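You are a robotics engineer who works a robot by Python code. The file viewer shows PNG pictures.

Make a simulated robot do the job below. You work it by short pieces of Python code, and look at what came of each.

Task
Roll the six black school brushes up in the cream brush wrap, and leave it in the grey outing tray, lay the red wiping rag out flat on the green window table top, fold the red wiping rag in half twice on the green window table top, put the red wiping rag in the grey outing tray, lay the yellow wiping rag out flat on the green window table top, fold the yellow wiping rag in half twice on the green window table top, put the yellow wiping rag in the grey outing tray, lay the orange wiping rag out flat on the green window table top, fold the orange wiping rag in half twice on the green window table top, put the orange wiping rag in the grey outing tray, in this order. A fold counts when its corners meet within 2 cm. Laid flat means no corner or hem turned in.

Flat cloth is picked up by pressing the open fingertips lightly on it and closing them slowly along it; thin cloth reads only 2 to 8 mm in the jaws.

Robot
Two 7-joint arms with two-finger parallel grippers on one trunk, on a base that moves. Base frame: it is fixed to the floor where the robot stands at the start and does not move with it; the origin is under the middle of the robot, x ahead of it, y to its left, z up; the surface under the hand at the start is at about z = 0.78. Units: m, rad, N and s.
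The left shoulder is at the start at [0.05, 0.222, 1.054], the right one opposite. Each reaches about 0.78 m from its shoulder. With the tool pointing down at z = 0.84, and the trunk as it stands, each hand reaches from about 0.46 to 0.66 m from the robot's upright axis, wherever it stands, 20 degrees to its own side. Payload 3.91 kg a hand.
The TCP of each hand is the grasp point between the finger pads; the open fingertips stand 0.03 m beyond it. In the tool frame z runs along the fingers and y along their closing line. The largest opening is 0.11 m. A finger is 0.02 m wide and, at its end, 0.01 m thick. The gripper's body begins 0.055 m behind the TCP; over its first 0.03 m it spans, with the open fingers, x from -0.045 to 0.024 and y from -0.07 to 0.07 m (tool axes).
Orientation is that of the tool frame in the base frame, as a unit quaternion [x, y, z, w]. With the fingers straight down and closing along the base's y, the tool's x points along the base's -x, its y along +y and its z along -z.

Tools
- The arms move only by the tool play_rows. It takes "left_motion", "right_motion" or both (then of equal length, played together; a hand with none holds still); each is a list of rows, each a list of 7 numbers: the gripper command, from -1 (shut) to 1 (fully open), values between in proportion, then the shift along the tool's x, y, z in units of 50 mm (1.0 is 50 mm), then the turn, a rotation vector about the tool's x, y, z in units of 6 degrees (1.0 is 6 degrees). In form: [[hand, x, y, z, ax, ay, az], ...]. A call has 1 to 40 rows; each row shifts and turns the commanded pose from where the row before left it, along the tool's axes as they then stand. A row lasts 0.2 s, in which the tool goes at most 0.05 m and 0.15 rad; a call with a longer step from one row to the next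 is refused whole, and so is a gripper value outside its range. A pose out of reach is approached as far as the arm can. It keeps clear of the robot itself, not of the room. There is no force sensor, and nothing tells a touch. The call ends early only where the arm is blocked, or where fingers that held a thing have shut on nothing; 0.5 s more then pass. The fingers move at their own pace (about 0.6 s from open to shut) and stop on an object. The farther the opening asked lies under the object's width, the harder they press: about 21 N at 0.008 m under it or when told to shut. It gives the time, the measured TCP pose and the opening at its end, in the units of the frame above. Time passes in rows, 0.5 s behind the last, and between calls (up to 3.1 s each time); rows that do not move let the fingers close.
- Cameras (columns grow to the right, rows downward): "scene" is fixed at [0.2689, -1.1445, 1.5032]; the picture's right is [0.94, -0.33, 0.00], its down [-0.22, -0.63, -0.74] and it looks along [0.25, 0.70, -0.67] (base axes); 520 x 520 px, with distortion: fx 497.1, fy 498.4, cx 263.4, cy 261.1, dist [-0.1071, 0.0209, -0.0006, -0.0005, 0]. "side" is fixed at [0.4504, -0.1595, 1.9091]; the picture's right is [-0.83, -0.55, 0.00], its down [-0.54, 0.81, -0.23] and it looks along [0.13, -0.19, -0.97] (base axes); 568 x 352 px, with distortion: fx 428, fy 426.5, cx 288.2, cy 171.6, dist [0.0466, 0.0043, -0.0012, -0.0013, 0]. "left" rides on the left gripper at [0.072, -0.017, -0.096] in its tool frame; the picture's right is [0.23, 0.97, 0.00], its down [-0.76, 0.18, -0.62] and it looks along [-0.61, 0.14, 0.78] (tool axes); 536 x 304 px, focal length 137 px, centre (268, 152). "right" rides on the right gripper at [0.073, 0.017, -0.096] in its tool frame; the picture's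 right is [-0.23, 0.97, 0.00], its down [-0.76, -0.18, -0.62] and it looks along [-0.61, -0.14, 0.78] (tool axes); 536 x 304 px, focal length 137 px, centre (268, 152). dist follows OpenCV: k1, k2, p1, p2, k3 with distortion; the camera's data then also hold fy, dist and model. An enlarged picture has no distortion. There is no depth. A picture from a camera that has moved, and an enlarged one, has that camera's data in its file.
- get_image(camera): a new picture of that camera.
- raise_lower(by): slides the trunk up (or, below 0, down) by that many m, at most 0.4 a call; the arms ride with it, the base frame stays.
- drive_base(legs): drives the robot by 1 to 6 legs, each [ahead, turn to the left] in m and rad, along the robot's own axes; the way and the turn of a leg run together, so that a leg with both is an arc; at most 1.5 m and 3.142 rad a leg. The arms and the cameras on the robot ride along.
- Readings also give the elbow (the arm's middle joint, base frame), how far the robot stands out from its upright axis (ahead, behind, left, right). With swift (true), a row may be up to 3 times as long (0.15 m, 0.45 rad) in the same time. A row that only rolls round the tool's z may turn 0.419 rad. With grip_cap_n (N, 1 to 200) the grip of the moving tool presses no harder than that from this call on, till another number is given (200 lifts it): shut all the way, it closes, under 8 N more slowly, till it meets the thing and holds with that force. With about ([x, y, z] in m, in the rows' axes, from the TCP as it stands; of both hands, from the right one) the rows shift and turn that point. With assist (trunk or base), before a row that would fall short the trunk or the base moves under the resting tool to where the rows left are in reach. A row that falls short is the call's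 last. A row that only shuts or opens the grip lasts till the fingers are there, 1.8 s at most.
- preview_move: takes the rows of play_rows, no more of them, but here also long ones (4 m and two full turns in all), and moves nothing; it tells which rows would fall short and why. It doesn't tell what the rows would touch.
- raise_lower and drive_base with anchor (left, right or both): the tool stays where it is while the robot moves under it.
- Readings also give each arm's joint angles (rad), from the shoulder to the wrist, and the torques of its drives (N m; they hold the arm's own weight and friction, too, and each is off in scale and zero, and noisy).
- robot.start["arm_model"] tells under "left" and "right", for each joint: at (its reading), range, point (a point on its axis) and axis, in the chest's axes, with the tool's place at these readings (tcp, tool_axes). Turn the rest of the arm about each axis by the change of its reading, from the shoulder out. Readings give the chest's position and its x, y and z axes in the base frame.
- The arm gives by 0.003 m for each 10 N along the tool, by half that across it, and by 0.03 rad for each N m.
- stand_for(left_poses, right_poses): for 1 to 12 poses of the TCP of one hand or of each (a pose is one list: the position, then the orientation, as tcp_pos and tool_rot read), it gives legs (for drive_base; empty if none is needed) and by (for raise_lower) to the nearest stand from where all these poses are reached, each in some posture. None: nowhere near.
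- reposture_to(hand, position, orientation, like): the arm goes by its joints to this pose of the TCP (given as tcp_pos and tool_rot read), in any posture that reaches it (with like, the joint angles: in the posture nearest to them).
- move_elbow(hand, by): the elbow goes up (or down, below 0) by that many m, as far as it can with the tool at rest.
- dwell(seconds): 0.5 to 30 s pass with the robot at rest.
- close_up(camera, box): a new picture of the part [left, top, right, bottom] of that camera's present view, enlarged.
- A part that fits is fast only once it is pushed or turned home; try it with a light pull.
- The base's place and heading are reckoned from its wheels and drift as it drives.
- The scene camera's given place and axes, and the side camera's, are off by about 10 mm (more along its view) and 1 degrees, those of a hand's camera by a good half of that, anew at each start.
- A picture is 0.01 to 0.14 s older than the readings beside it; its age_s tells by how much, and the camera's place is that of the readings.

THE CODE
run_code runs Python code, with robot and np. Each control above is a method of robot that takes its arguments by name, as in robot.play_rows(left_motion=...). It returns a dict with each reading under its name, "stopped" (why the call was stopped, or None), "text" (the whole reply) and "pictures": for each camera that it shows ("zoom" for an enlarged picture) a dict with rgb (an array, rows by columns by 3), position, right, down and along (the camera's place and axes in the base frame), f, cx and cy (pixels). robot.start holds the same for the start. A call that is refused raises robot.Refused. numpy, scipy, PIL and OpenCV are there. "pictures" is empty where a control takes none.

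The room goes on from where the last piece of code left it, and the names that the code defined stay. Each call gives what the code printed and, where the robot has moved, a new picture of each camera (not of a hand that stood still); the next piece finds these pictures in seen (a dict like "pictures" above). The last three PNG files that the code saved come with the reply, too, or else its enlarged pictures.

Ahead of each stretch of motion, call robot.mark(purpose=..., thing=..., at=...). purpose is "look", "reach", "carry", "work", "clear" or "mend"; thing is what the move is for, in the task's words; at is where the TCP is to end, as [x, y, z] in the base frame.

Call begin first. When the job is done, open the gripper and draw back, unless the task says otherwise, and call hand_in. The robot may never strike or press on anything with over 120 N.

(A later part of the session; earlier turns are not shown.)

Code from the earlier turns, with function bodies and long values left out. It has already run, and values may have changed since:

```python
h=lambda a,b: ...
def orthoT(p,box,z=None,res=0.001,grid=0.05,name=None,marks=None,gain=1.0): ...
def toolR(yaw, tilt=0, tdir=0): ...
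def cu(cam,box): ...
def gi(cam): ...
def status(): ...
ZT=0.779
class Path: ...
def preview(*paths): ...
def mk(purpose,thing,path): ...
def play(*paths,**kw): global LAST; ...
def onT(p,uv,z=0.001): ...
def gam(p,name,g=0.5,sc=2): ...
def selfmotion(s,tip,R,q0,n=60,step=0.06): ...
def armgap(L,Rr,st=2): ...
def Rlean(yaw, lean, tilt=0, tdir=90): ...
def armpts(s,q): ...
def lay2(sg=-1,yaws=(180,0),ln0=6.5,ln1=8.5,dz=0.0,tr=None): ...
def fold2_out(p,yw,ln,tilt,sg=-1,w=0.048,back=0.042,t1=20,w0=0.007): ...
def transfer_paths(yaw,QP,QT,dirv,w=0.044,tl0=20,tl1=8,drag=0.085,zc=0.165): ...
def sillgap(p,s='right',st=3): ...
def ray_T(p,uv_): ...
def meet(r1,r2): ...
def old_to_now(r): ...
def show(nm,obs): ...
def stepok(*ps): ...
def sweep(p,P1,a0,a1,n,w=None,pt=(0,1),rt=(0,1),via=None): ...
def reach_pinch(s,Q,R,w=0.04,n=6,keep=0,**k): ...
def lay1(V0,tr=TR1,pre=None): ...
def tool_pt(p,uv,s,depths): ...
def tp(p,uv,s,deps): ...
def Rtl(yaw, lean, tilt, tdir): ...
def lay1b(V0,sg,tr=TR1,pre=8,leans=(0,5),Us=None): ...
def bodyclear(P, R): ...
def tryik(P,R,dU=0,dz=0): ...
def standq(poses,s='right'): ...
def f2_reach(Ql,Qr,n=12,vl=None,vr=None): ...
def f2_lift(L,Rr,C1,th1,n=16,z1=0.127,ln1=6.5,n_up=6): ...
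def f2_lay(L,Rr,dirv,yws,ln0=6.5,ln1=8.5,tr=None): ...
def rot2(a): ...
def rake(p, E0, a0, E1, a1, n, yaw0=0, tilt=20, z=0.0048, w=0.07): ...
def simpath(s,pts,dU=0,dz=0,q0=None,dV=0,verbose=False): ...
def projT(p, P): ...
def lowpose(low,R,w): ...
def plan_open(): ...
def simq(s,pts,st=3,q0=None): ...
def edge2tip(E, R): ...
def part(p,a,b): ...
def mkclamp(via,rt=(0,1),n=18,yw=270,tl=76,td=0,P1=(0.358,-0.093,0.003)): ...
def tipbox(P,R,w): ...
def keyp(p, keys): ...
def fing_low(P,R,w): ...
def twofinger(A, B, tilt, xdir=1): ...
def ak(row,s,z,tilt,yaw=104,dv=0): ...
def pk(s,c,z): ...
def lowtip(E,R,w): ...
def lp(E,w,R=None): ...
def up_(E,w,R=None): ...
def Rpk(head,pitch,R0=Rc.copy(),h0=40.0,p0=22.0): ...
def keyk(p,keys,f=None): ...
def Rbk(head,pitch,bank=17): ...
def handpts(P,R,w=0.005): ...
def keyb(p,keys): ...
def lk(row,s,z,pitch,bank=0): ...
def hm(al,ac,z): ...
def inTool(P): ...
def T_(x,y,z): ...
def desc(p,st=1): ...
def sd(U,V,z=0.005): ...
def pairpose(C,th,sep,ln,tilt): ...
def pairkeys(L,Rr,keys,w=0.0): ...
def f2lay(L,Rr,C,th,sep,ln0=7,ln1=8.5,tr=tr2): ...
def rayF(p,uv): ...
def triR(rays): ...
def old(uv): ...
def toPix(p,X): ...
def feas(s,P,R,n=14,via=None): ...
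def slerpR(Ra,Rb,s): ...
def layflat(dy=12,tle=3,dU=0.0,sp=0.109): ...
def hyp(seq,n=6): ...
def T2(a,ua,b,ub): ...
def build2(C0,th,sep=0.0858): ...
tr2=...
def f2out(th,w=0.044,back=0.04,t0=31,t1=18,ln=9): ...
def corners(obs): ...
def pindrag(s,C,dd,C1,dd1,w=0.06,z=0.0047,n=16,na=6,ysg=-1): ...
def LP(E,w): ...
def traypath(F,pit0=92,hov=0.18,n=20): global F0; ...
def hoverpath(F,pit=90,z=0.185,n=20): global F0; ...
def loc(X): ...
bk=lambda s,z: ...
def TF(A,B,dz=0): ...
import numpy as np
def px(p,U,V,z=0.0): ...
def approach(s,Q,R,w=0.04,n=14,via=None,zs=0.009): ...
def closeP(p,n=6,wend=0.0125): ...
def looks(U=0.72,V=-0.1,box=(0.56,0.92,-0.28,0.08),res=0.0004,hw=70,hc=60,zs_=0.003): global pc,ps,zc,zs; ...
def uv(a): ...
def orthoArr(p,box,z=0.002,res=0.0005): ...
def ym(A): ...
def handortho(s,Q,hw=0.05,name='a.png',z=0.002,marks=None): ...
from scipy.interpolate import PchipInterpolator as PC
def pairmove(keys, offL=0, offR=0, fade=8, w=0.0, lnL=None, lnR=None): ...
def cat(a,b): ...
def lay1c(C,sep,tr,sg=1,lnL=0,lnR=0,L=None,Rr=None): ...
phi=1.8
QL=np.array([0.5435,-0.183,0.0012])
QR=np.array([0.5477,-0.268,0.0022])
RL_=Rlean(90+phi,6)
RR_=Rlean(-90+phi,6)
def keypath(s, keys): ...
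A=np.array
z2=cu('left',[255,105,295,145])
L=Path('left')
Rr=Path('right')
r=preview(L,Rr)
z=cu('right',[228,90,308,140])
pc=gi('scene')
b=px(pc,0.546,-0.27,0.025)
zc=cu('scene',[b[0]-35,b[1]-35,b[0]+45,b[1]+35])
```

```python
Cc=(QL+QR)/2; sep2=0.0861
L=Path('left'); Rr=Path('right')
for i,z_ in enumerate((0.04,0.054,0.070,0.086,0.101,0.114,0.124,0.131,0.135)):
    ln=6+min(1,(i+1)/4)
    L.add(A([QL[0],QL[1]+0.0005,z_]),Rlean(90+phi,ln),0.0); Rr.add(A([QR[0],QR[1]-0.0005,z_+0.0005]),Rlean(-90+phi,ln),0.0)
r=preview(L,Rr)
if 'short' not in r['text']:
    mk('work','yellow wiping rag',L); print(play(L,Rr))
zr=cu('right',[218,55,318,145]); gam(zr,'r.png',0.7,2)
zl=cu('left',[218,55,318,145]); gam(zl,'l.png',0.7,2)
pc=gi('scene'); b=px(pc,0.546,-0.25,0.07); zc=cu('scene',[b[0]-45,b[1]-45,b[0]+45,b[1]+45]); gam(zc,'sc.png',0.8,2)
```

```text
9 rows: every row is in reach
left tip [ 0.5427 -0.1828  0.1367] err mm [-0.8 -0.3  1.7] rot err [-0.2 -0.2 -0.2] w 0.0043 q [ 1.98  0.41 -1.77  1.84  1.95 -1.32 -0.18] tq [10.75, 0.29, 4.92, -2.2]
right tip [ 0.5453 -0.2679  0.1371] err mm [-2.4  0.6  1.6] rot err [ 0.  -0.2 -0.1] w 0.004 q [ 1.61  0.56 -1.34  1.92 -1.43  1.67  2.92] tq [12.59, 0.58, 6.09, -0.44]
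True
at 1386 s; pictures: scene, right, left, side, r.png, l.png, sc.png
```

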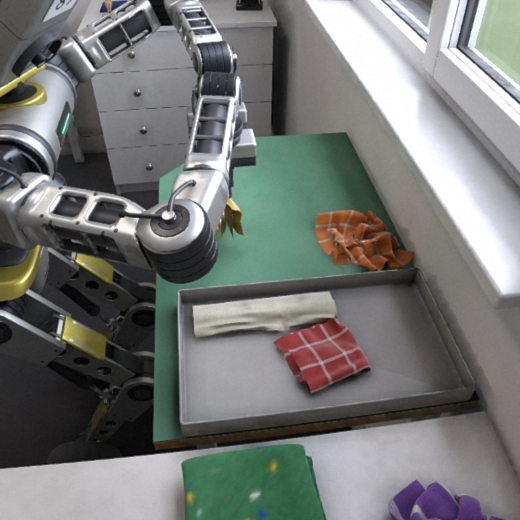

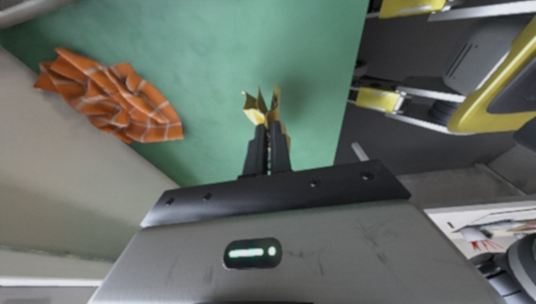

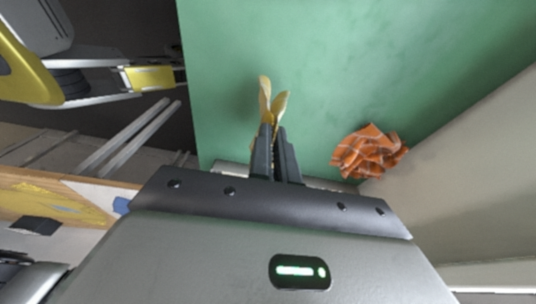

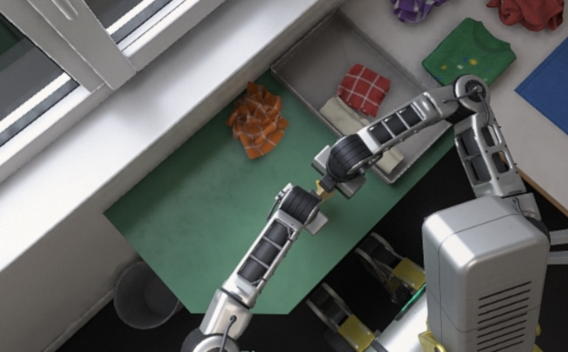

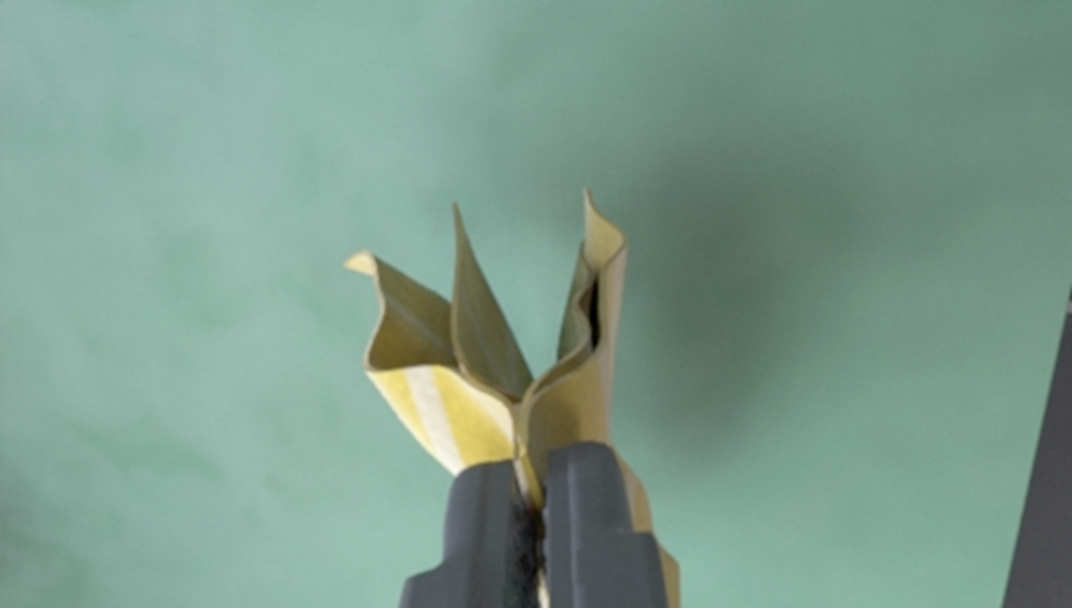

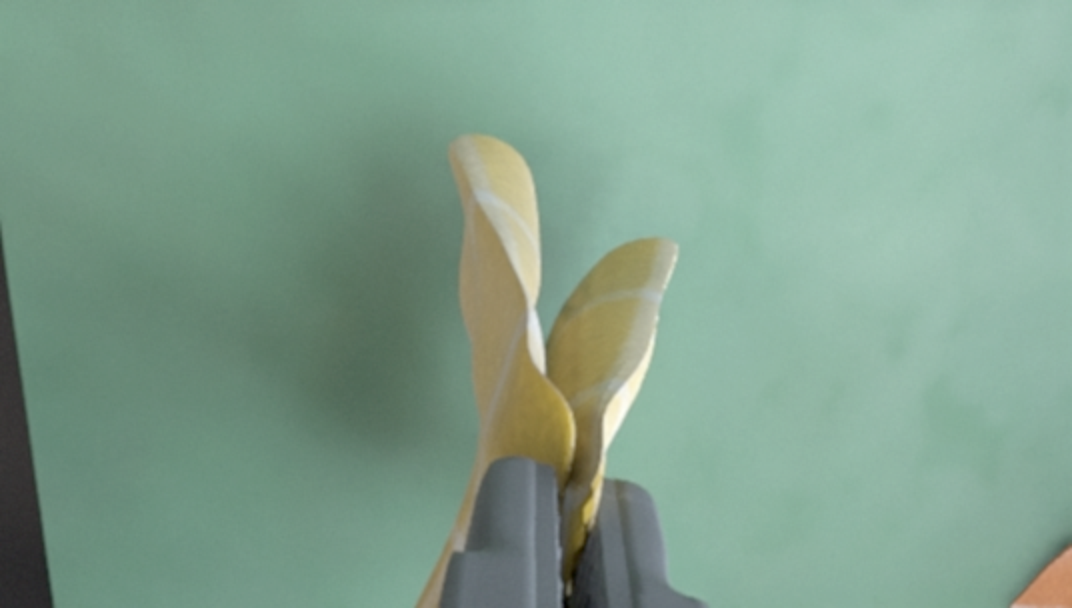

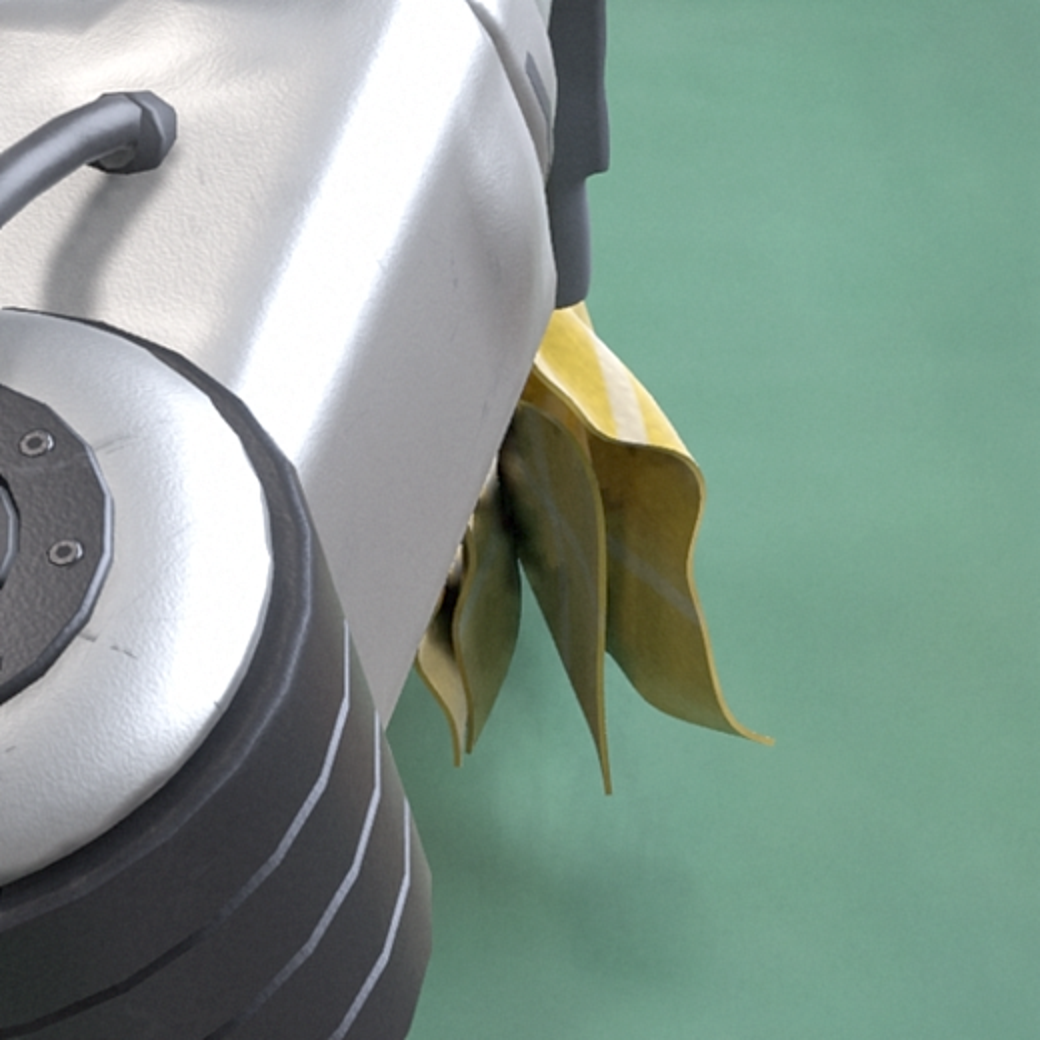

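```python
for n_,a,b in [('nt',(458,766),(587,188)),('nb',(470,752),(582,245)),('fb',(609,794),(455,203)),('ft',(774,742),(346,264)),('shoulder',(700,470),(366,371))]:
    print(n_,T2(zc,a,zr,b))
print(tr2)
# fold-1 ends from the left camera only: rays
for n_,b in [('near',(460,138)),('far',(672,243))]:
    o,d=rayF(zl,h(*b)); print(n_,[np.round(o+d*(z_-o[2])/d[2],4) for z_ in (0.02,0.03,0.04)])
```

```text
nt (array([ 0.5314, -0.2813,  0.0409]), 0.3)
nb (array([ 0.5344, -0.2645,  0.0294]), 0.0)
fb (array([ 0.5599, -0.2814,  0.0321]), 2.0)
ft (array([ 0.5893, -0.2742,  0.0351]), 1.4)
shoulder (array([ 0.5762, -0.2784,  0.1003]), 0.3)
[(0.003, 0.125, 29), (0.01, 0.119, 30), (0.021, 0.112, 31), (0.037, 0.104, 31), (0.056, 0.094, 31), (0.076, 0.08, 31), (0.094, 0.063, 31), (0.109, 0.046, 31), (0.121, 0.031, 31), (0.129, 0.021, 31), (0.134, 0.015, 31), (0.137, 0.013, 31)]
near [array([ 0.5133, -0.1679,  0.02  ]), array([ 0.5135, -0.1648,  0.03  ]), array([ 0.5137, -0.1616,  0.04  ])]
far [array([ 0.5689, -0.177 ,  0.02  ]), array([ 0.5667, -0.1735,  0.03  ]), array([ 0.5645, -0.17  ,  0.04  ])]
at 1386 s; pictures: none, as the robot has not moved
```

```python
def pairk(keys,w=0.0):
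    # keys: row,U,V,z,th,sep,lean,tilt ; first key = present state
    K=np.array(keys,float); f=PC(K[:,0],K[:,1:]); L=Path('left'); Rr=Path('right')
    for i in range(1,int(K[-1,0])+1):
        U,V,z,th,sp,ln,tl=f(i); o=pairpose(np.array([U,V,z]),th,sp,ln,tl)
        (Pl,Rl),(Pr,Rq)=o if len(o)==2 else ((o[0],o[1]),(o[2],o[3]))
        L.add(Pl,Rl,w); Rr.add(Pr,Rq,w)
    return L,Rr
print(pairpose(np.array([0.5,-0.2,0.1]),0,0.086,7,20))
k0=(0,Cc[0],Cc[1],0.135,phi,sep2,7,0)
for Ce,th_,tl in [((0.335,-0.30),25,35),((0.33,-0.29),35,35),((0.34,-0.31),20,40),((0.33,-0.27),35,42)]:
    d=uv(th_); E=A([Ce[0],Ce[1],0])
    keys=[k0,(7,0.45,-0.27,0.135,th_*0.7,sep2,8,tl*0.6),(13,Ce[0]+0.008,Ce[1],0.122,th_,sep2,8.5,tl),(17,Ce[0],Ce[1],0.088,th_,sep2,8.5,tl),
          (21,*(E+d*0.05)[:2],0.072,th_,sep2,8.5,tl),(26,*(E+d*0.14)[:2],0.055,th_,sep2,9,33),(31,*(E+d*0.225)[:2],0.013,th_,sep2,9,31)]
    L,Rr=pairk(keys); print(Ce,th_,tl); r=preview(L,Rr)
    bl,Ql=simpath('left',L.pts); br,Qr=simpath('right',Rr.pts); print(bl,br, np.round(Ql[17],2),np.round(Qr[17],2))
```

```text
((array([ 0.5  , -0.157,  0.1  ]), array([[-0.0417,  0.9397, -0.3395],
       [ 0.9925, -0.    , -0.1219],
       [-0.1145, -0.342 , -0.9327]])), (array([ 0.5  , -0.243,  0.1  ]), array([[-0.0417, -0.9397, -0.3395],
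       [-0.9925, -0.    ,  0.1219],
       [-0.1145,  0.342 , -0.9327]])))
(0.335, -0.3) 25 35
31 rows: every row is in reach
[] [] [ 1.83  0.3  -1.82  2.25  2.12 -0.78  0.57] [ 1.4   0.7  -1.42  2.24 -1.03  1.79  2.82]
(0.33, -0.29) 35 35
31 rows: every row is in reach
[] [] [ 1.92  0.33 -1.88  2.39  1.97 -0.62  0.87] [ 1.42  0.57 -1.45  2.19 -1.04  1.83  2.74]
(0.34, -0.31) 20 40
31 rows: every row is in reach
[] [] [ 1.74  0.29 -1.79  2.13  2.23 -0.88  0.36] [ 1.36  0.76 -1.42  2.19 -0.98  1.81  2.82]
(0.33, -0.27) 35 42
31 rows: every row is in reach
[] [] [ 1.81  0.49 -1.89  2.41  2.05 -0.64  0.67] [ 1.4   0.45 -1.49  2.06 -0.97  1.87  2.76]
at 1386 s; pictures: scene, side
```

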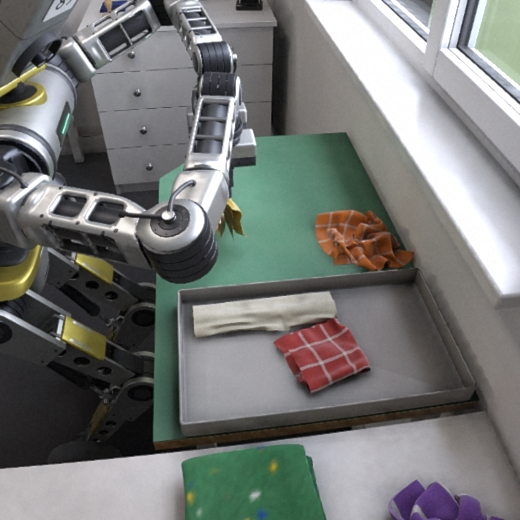

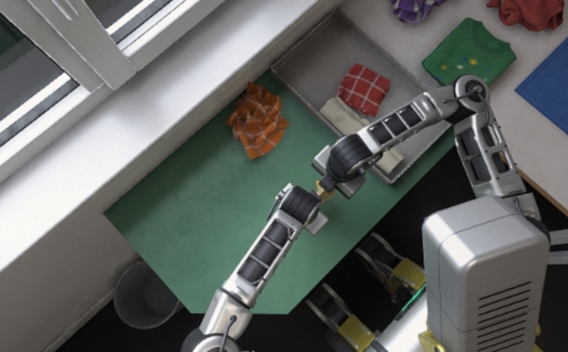

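```python
th2=18; Ce=A([0.352,-0.305,0])
keys=[k0,(3,0.525,-0.234,0.137,4,sep2,7.3,5),(8,0.44,-0.272,0.137,12,sep2,8,24),(12,0.372,-0.298,0.131,17,sep2,8.5,37),(14,Ce[0],Ce[1],0.122,th2,sep2,8.5,40)]
L,Rr=pairk(keys); armgap(L,Rr,2); print(bodyclear(A([0.30,-0.32,0.03]),toolR(0)))
r=preview(L,Rr)
if 'short' not in r['text']:
    mk('work','yellow wiping rag',L); print(play(L,Rr))
    zr=cu('right',[150,40,350,170]); gam(zr,'r.png',0.7,2)
    zl=cu('left',[190,40,390,170]); gam(zl,'l.png',0.7,2)
    pc=gi('scene'); b=px(pc,0.35,-0.32,0.06); zc=cu('scene',[b[0]-55,b[1]-55,b[0]+55,b[1]+55]); gam(zc,'sc.png',0.7,2)
```

```text
(0, 11, (0.23)) (2, 12, (0.23)) (4, 12, (0.22)) (6, 13, (0.22)) (8, 14, (0.21)) (10, 15, (0.2)) (12, 16, (0.19)) (14, 16, (0.18))
[ 1.77  0.32 -1.71  2.08  2.33 -1.    0.3 ] [ 1.43  0.74 -1.37  2.15 -0.88  1.85  2.87]
0.1362130683891968
14 rows: every row is in reach
left tip [ 0.3373 -0.265   0.1231] err mm [-1.4 -0.9  1.1] rot err [0.1 0.  0.1] w 0.0043 q [ 1.78  0.31 -1.7   2.09  2.34 -1.    0.3 ] tq [9.05, 1.16, 5.47, -0.11]
right tip [ 0.3631 -0.3464  0.123 ] err mm [-2.3 -0.4  1. ] rot err [ 0.  -0.2  0. ] w 0.0037 q [ 1.74  0.76 -1.7   2.16 -0.79  1.68  2.72] tq [9.69, -0.08, 5.1, 0.29]
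True
at 1390 s; pictures: scene, right, left, side, r.png, l.png, sc.png
```

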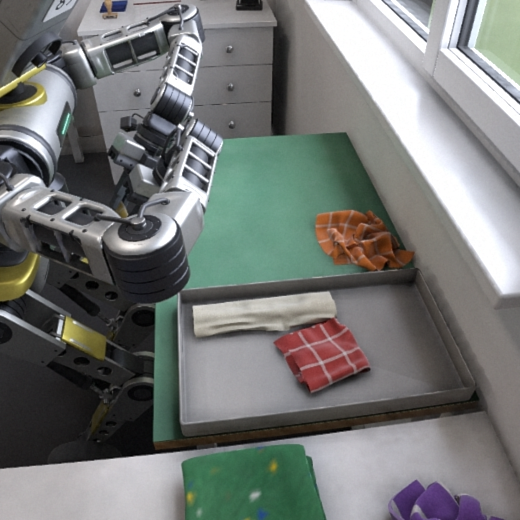

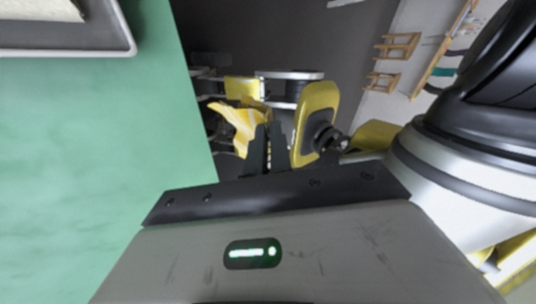

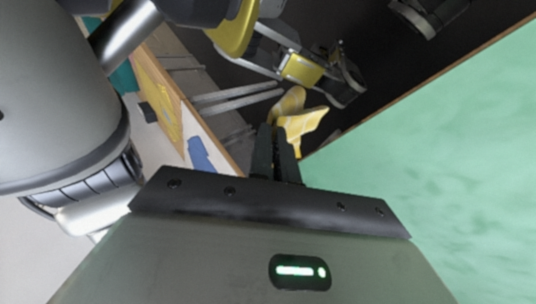

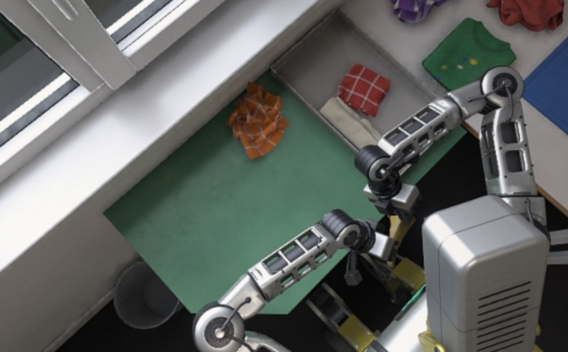

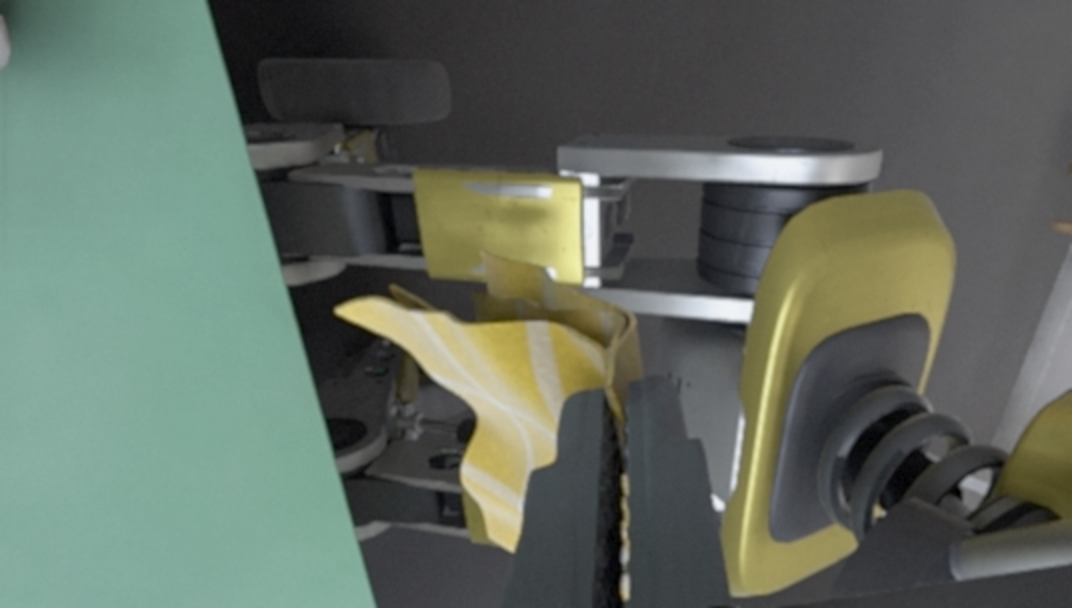

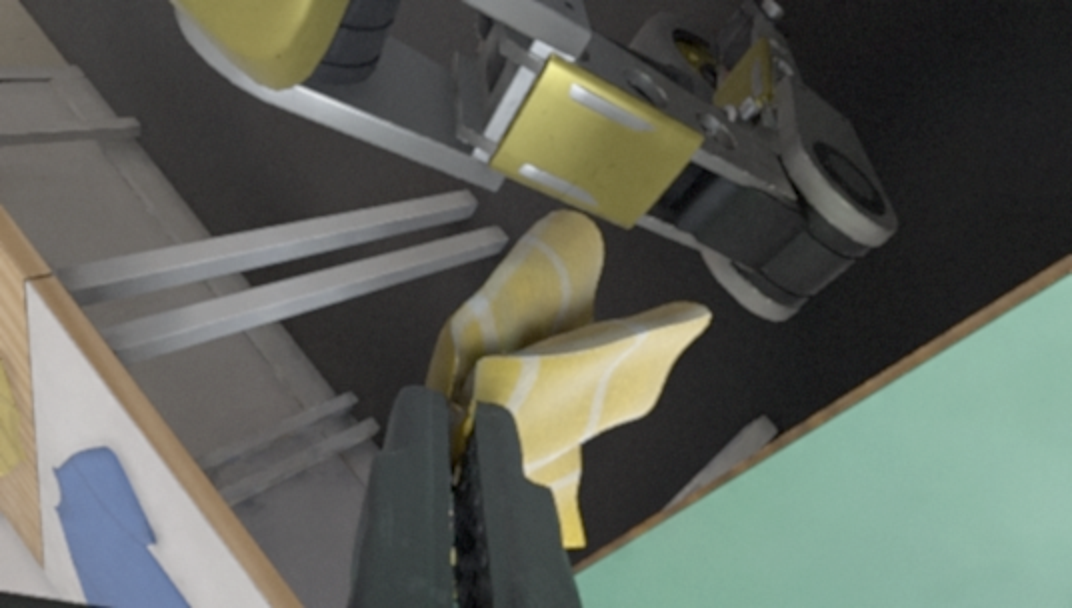

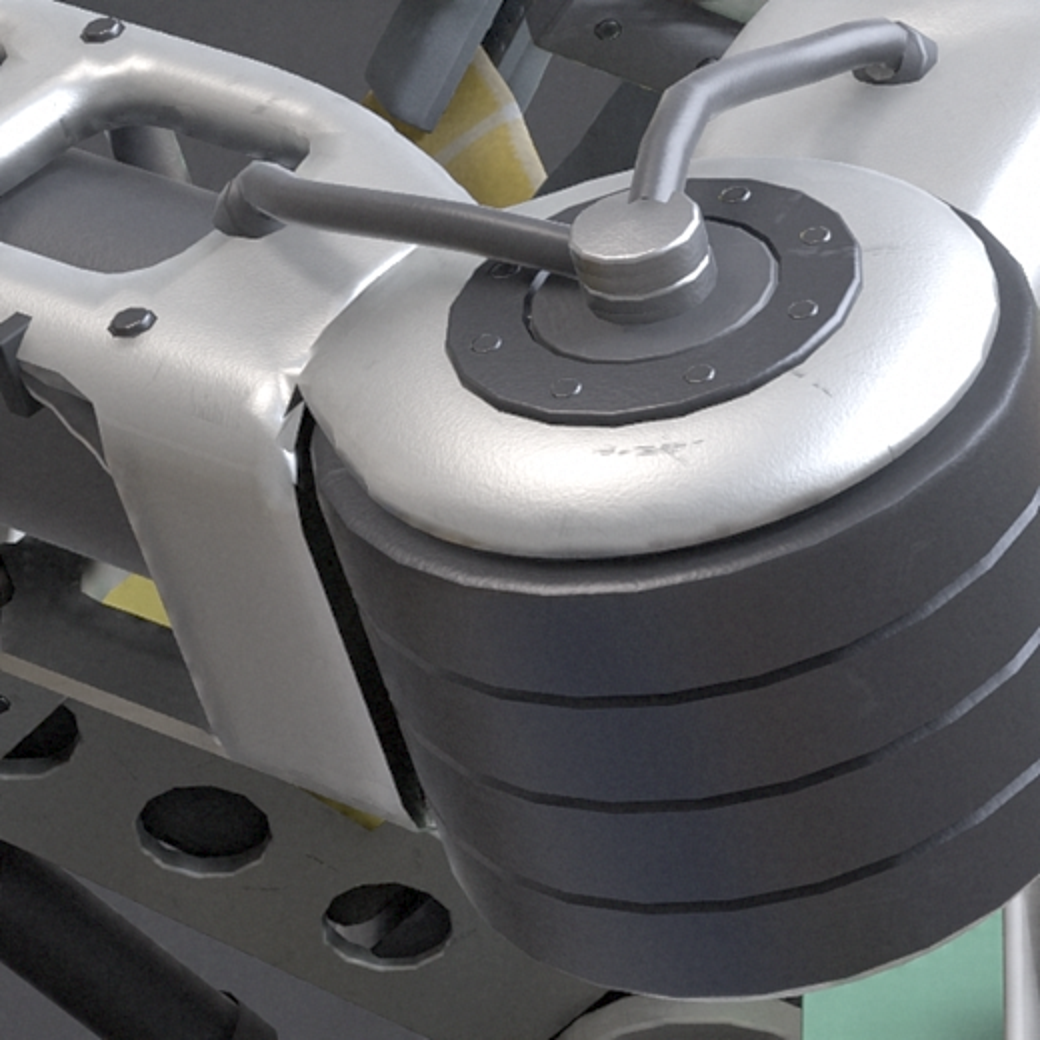

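```python
print(T2(zl,(578,548),zr,(335,312)))
for n_,p_,b in [('ft r',zr,(335,312)),('ft l',zl,(578,548)),('far foldend',zl,(710,315))]:
    o,d=rayF(p_,h(*b)); print(n_,[np.round(o+d*(z_-o[2])/d[2],4) for z_ in (0.0,0.015,0.03)])
print(onT(zr,h(296,312),0.0),onT(zl,h(578,573),0.0))
```

```text
(array([ 0.3886, -0.3515,  0.0176]), 2.2)
ft r [array([ 0.3855, -0.3456,  0.    ]), array([ 0.39  , -0.3502,  0.015 ]), array([ 0.3944, -0.3547,  0.03  ])]
ft l [array([ 0.3884, -0.3688,  0.    ]), array([ 0.3868, -0.3549,  0.015 ]), array([ 0.3852, -0.341 ,  0.03  ])]
far foldend [array([ 0.3475, -0.2557,  0.    ]), array([ 0.3487, -0.2493,  0.015 ]), array([ 0.3498, -0.2429,  0.03  ])]
[ 0.3975 -0.3479  0.    ] [ 0.3983 -0.379   0.    ]
at 1390 s; pictures: none, as the robot has not moved
```

```python
d2=uv(th2)
def ks(row,s_,z_,tl,ln=8.5): 
    P=Ce+d2*s_; return (row,P[0],P[1],z_,th2,sep2,ln,tl)
keys=[ks(0,0,0.122,40),ks(2,-0.005,0.104,40),ks(4,-0.003,0.087,40),ks(7,0.028,0.074,40),ks(11,0.08,0.060,38),ks(15,0.135,0.046,35,9),ks(19,0.18,0.025,32,9),ks(21,0.195,0.016,31,9),ks(22,0.20,0.0135,31,9)]
L,Rr=pairk(keys); armgap(L,Rr,3)
r=preview(L,Rr)
if 'short' not in r['text']:
    mk('work','yellow wiping rag',L); print(play(L,Rr))
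    zr=cu('right',[220,30,420,160]); gam(zr,'r.png',0.7,2)
    zl=cu('left',[120,30,320,160]); gam(zl,'l.png',0.7,2)
    pc=gi('scene'); b=px(pc,0.50,-0.27,0.01); zc=cu('scene',[b[0]-50,b[1]-50,b[0]+50,b[1]+50]); gam(zc,'sc.png',0.7,2)
```

```text
(0, 16, (0.2)) (3, 16, (0.15)) (6, 16, (0.16)) (9, 16, (0.15)) (12, 16, (0.14)) (15, 17, (0.13)) (18, 18, (0.12)) (21, 17, (0.1)) (22, 17, (0.1))
[ 1.59  0.37 -1.85  1.52  2.19 -1.25 -0.25] [ 1.54  0.34 -1.77  1.3  -1.09  1.69  2.25]
22 rows: every row is in reach
left tip [ 0.528  -0.2031  0.0144] err mm [-0.9 -0.9  0.9] rot err [-0.1 -0.1 -0.1] w 0.0043 q [ 1.58  0.37 -1.84  1.52  2.17 -1.25 -0.24] tq [12.64, 1.06, 5.35, 0.14]
right tip [ 0.5528 -0.2843  0.0155] err mm [-2.7 -0.1  2. ] rot err [ 0.3 -0.1  0.3] w 0.004 q [ 1.53  0.34 -1.77  1.31 -1.1   1.69  2.25] tq [13.81, 0.49, 5.14, -0.04]
True
at 1395 s; pictures: scene, right, left, side, r.png, l.png, sc.png
```

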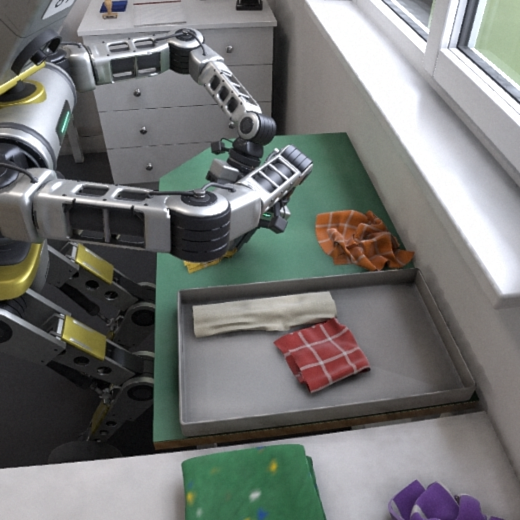

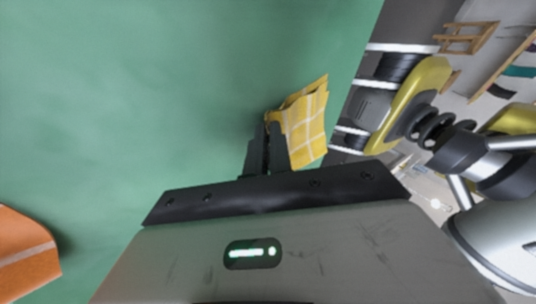

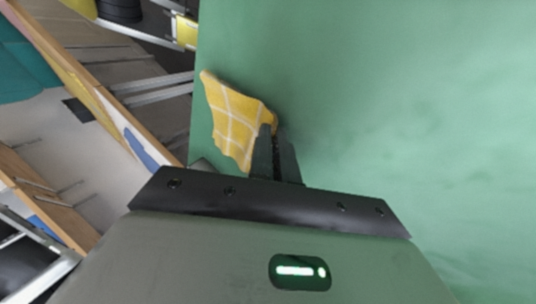

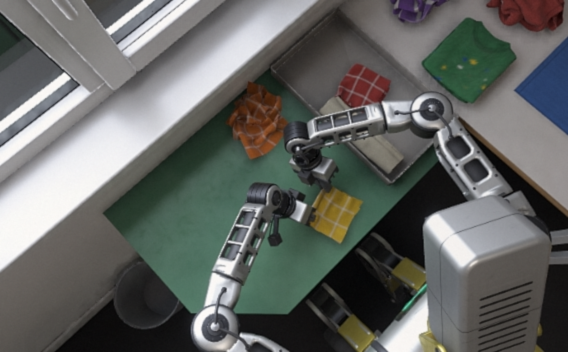

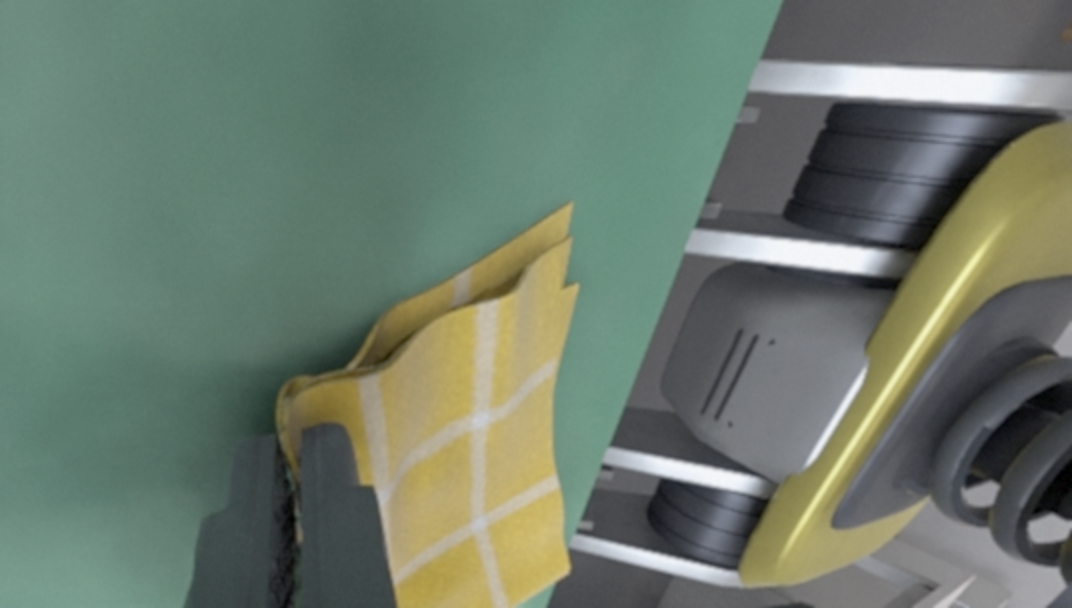

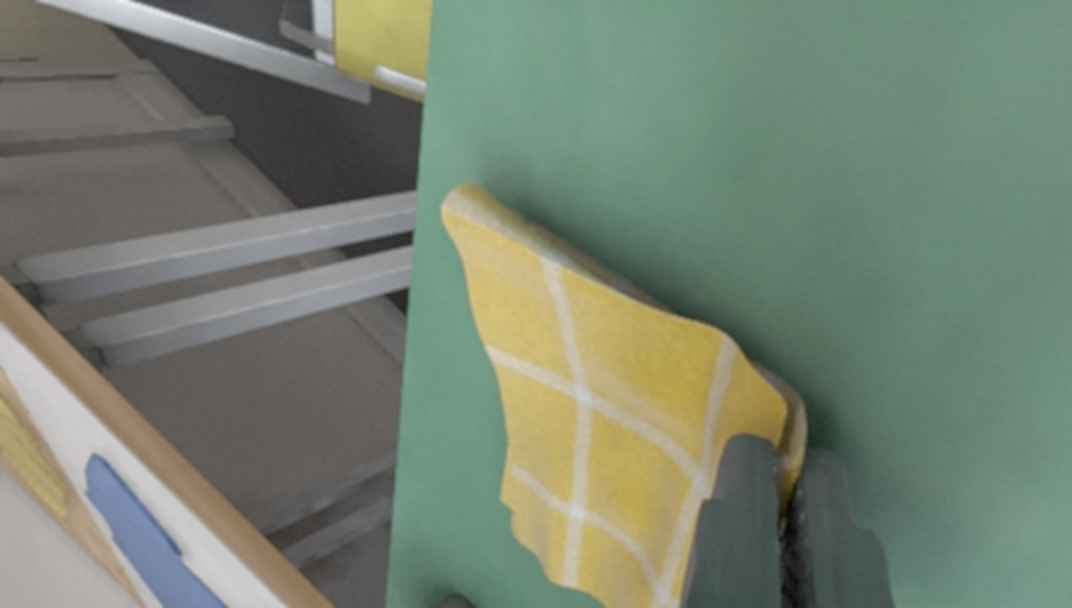

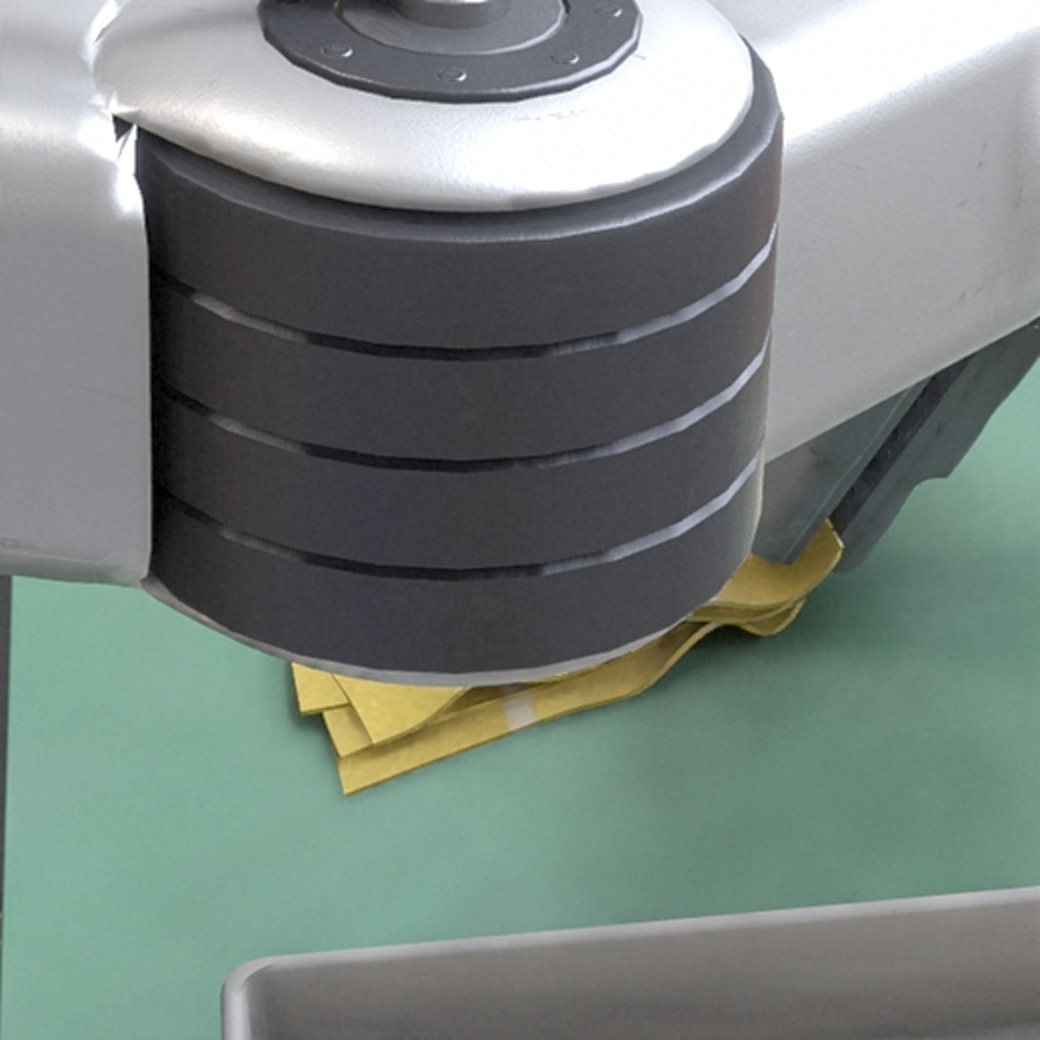

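```python
ps=gi('side'); a=px(ps,0.465,-0.32); zs=cu('side',[a[0]-22,a[1]-14,a[0]+22,a[1]+14]); gam(zs,'o1.png',0.8,2)
b=px(pc,0.465,-0.32); zc=cu('scene',[b[0]-20,b[1]-20,b[0]+20,b[1]+20]); gam(zc,'sc.png',0.8,2)
pr=gi('right'); b=px(pr,0.465,-0.32); zr=cu('right',[b[0]-25,b[1]-15,b[0]+25,b[1]+15]); gam(zr,'r.png',0.8,2)
```

```text
at 1395 s; pictures: o1.png, sc.png, r.png
```

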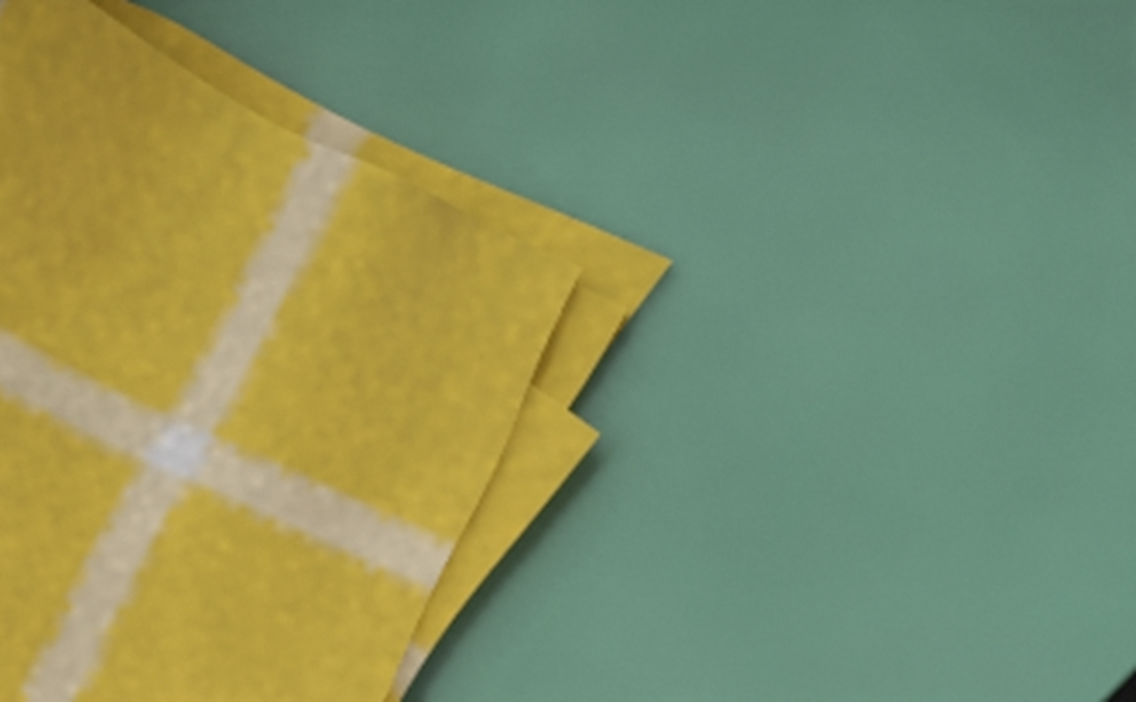

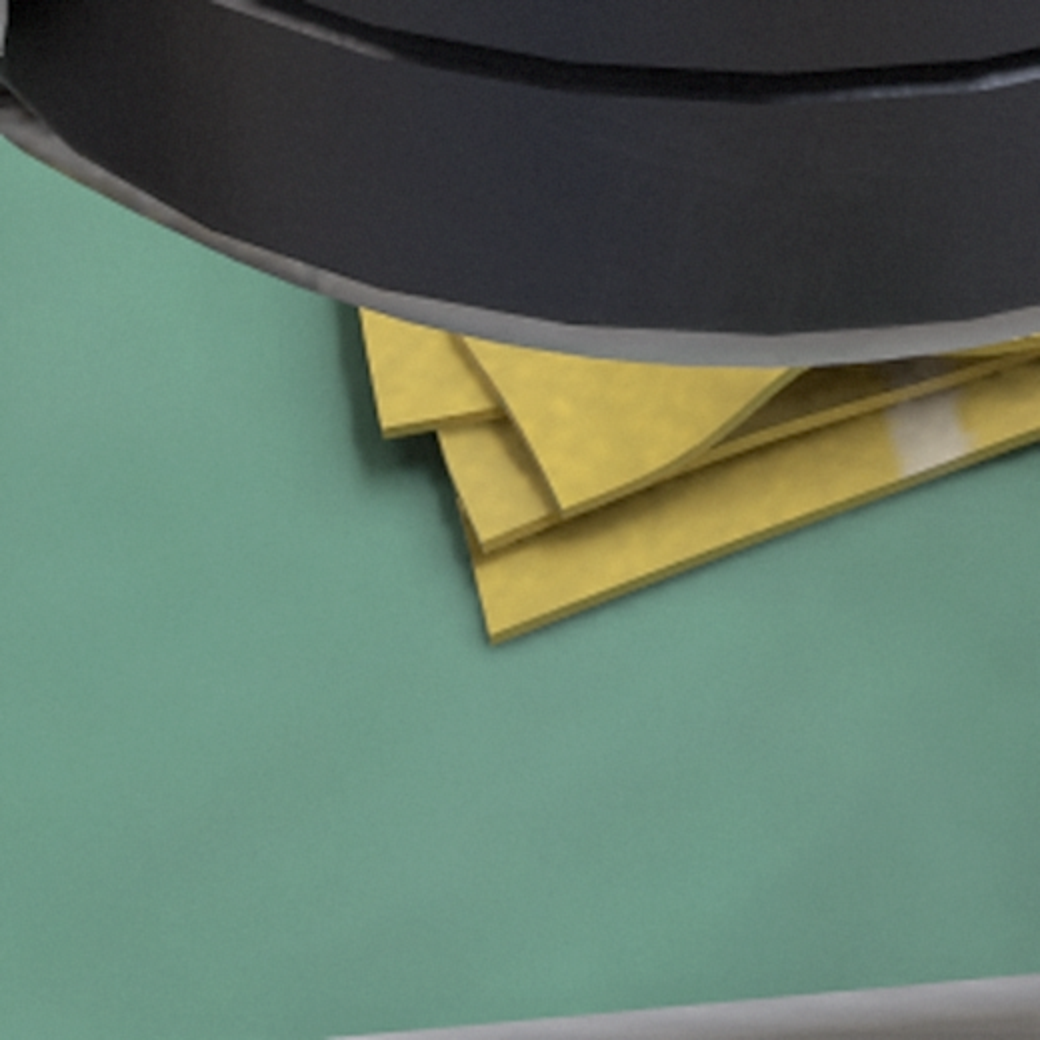

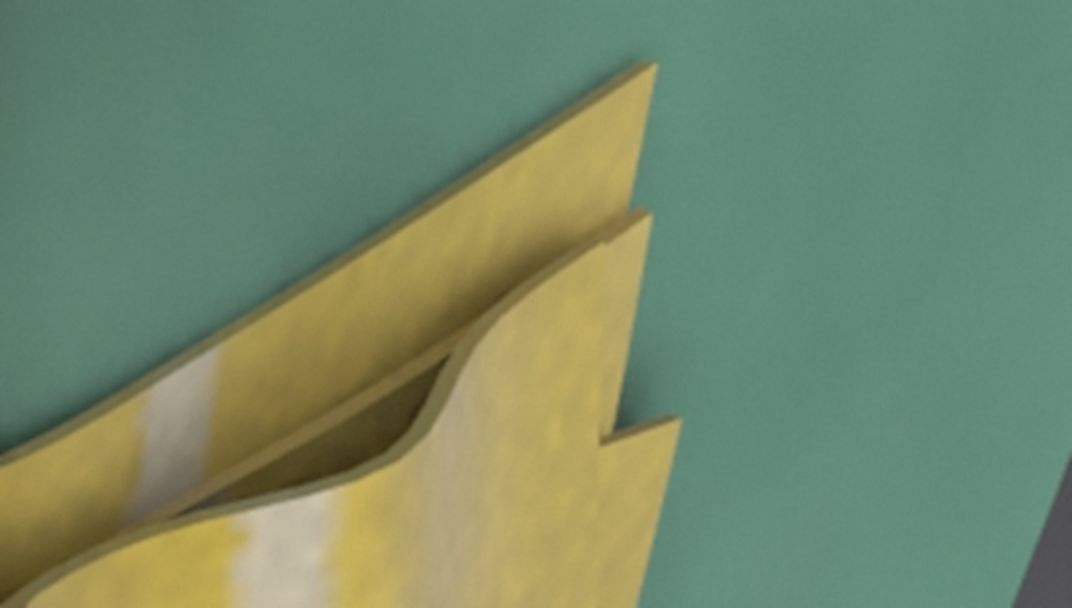

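```python
cs=corners({'ft':[(zs,(672,262)),(zc,(492,640)),(zr,(656,63))],'fb':[(zs,(630,313)),(zc,(483,548)),(zr,(652,211))],
 'nt':[(zs,(581,268)),(zc,(563,513)),(zr,(606,241))],'nb':[(zs,(600,434)),(zc,(384,434)),(zr,(681,417))]})
print(cs)
```

```text
ft [ 0.463  -0.334   0.0015] [0.2 0.7 0.6]
fb [ 0.4625 -0.3262  0.0039] [0.4 0.8 0.5]
nt [ 0.4692 -0.3254  0.0062] [0.  0.6 0.6]
nb [ 0.4555 -0.3141  0.0053] [0.2 0.6 0.6]
ft fb 8.1
ft nt 11.5
ft nb 21.5
fb nt 7.1
fb nb 14.0
nt nb 17.7
{'ft': array([ 0.463 , -0.334 ,  0.0015]), 'fb': array([ 0.4625, -0.3262,  0.0039]), 'nt': array([ 0.4692, -0.3254,  0.0062]), 'nb': array([ 0.4555, -0.3141,  0.0053])}
at 1395 s; pictures: none, as the robot has not moved
```

```python
a=px(ps,0.48,-0.255); zs=cu('side',[a[0]-45,a[1]-32,a[0]+45,a[1]+32]); orthoT(zs,(0.40,0.58,-0.35,-0.16),z=ZT+0.008,res=0.0002,grid=0.01,name='o1.png',gain=1.3)
pl=gi('left'); b=px(pl,0.44,-0.21,0.008); zl=cu('left',[b[0]-30,b[1]-18,b[0]+30,b[1]+18]); gam(zl,'l.png',0.7,2)
a=px(ps,0.43,-0.215); zs2=cu('side',[a[0]-22,a[1]-14,a[0]+22,a[1]+14]); gam(zs2,'a.png',0.8,2)
```

```text
at 1395 s; pictures: o1.png, l.png, a.png
```

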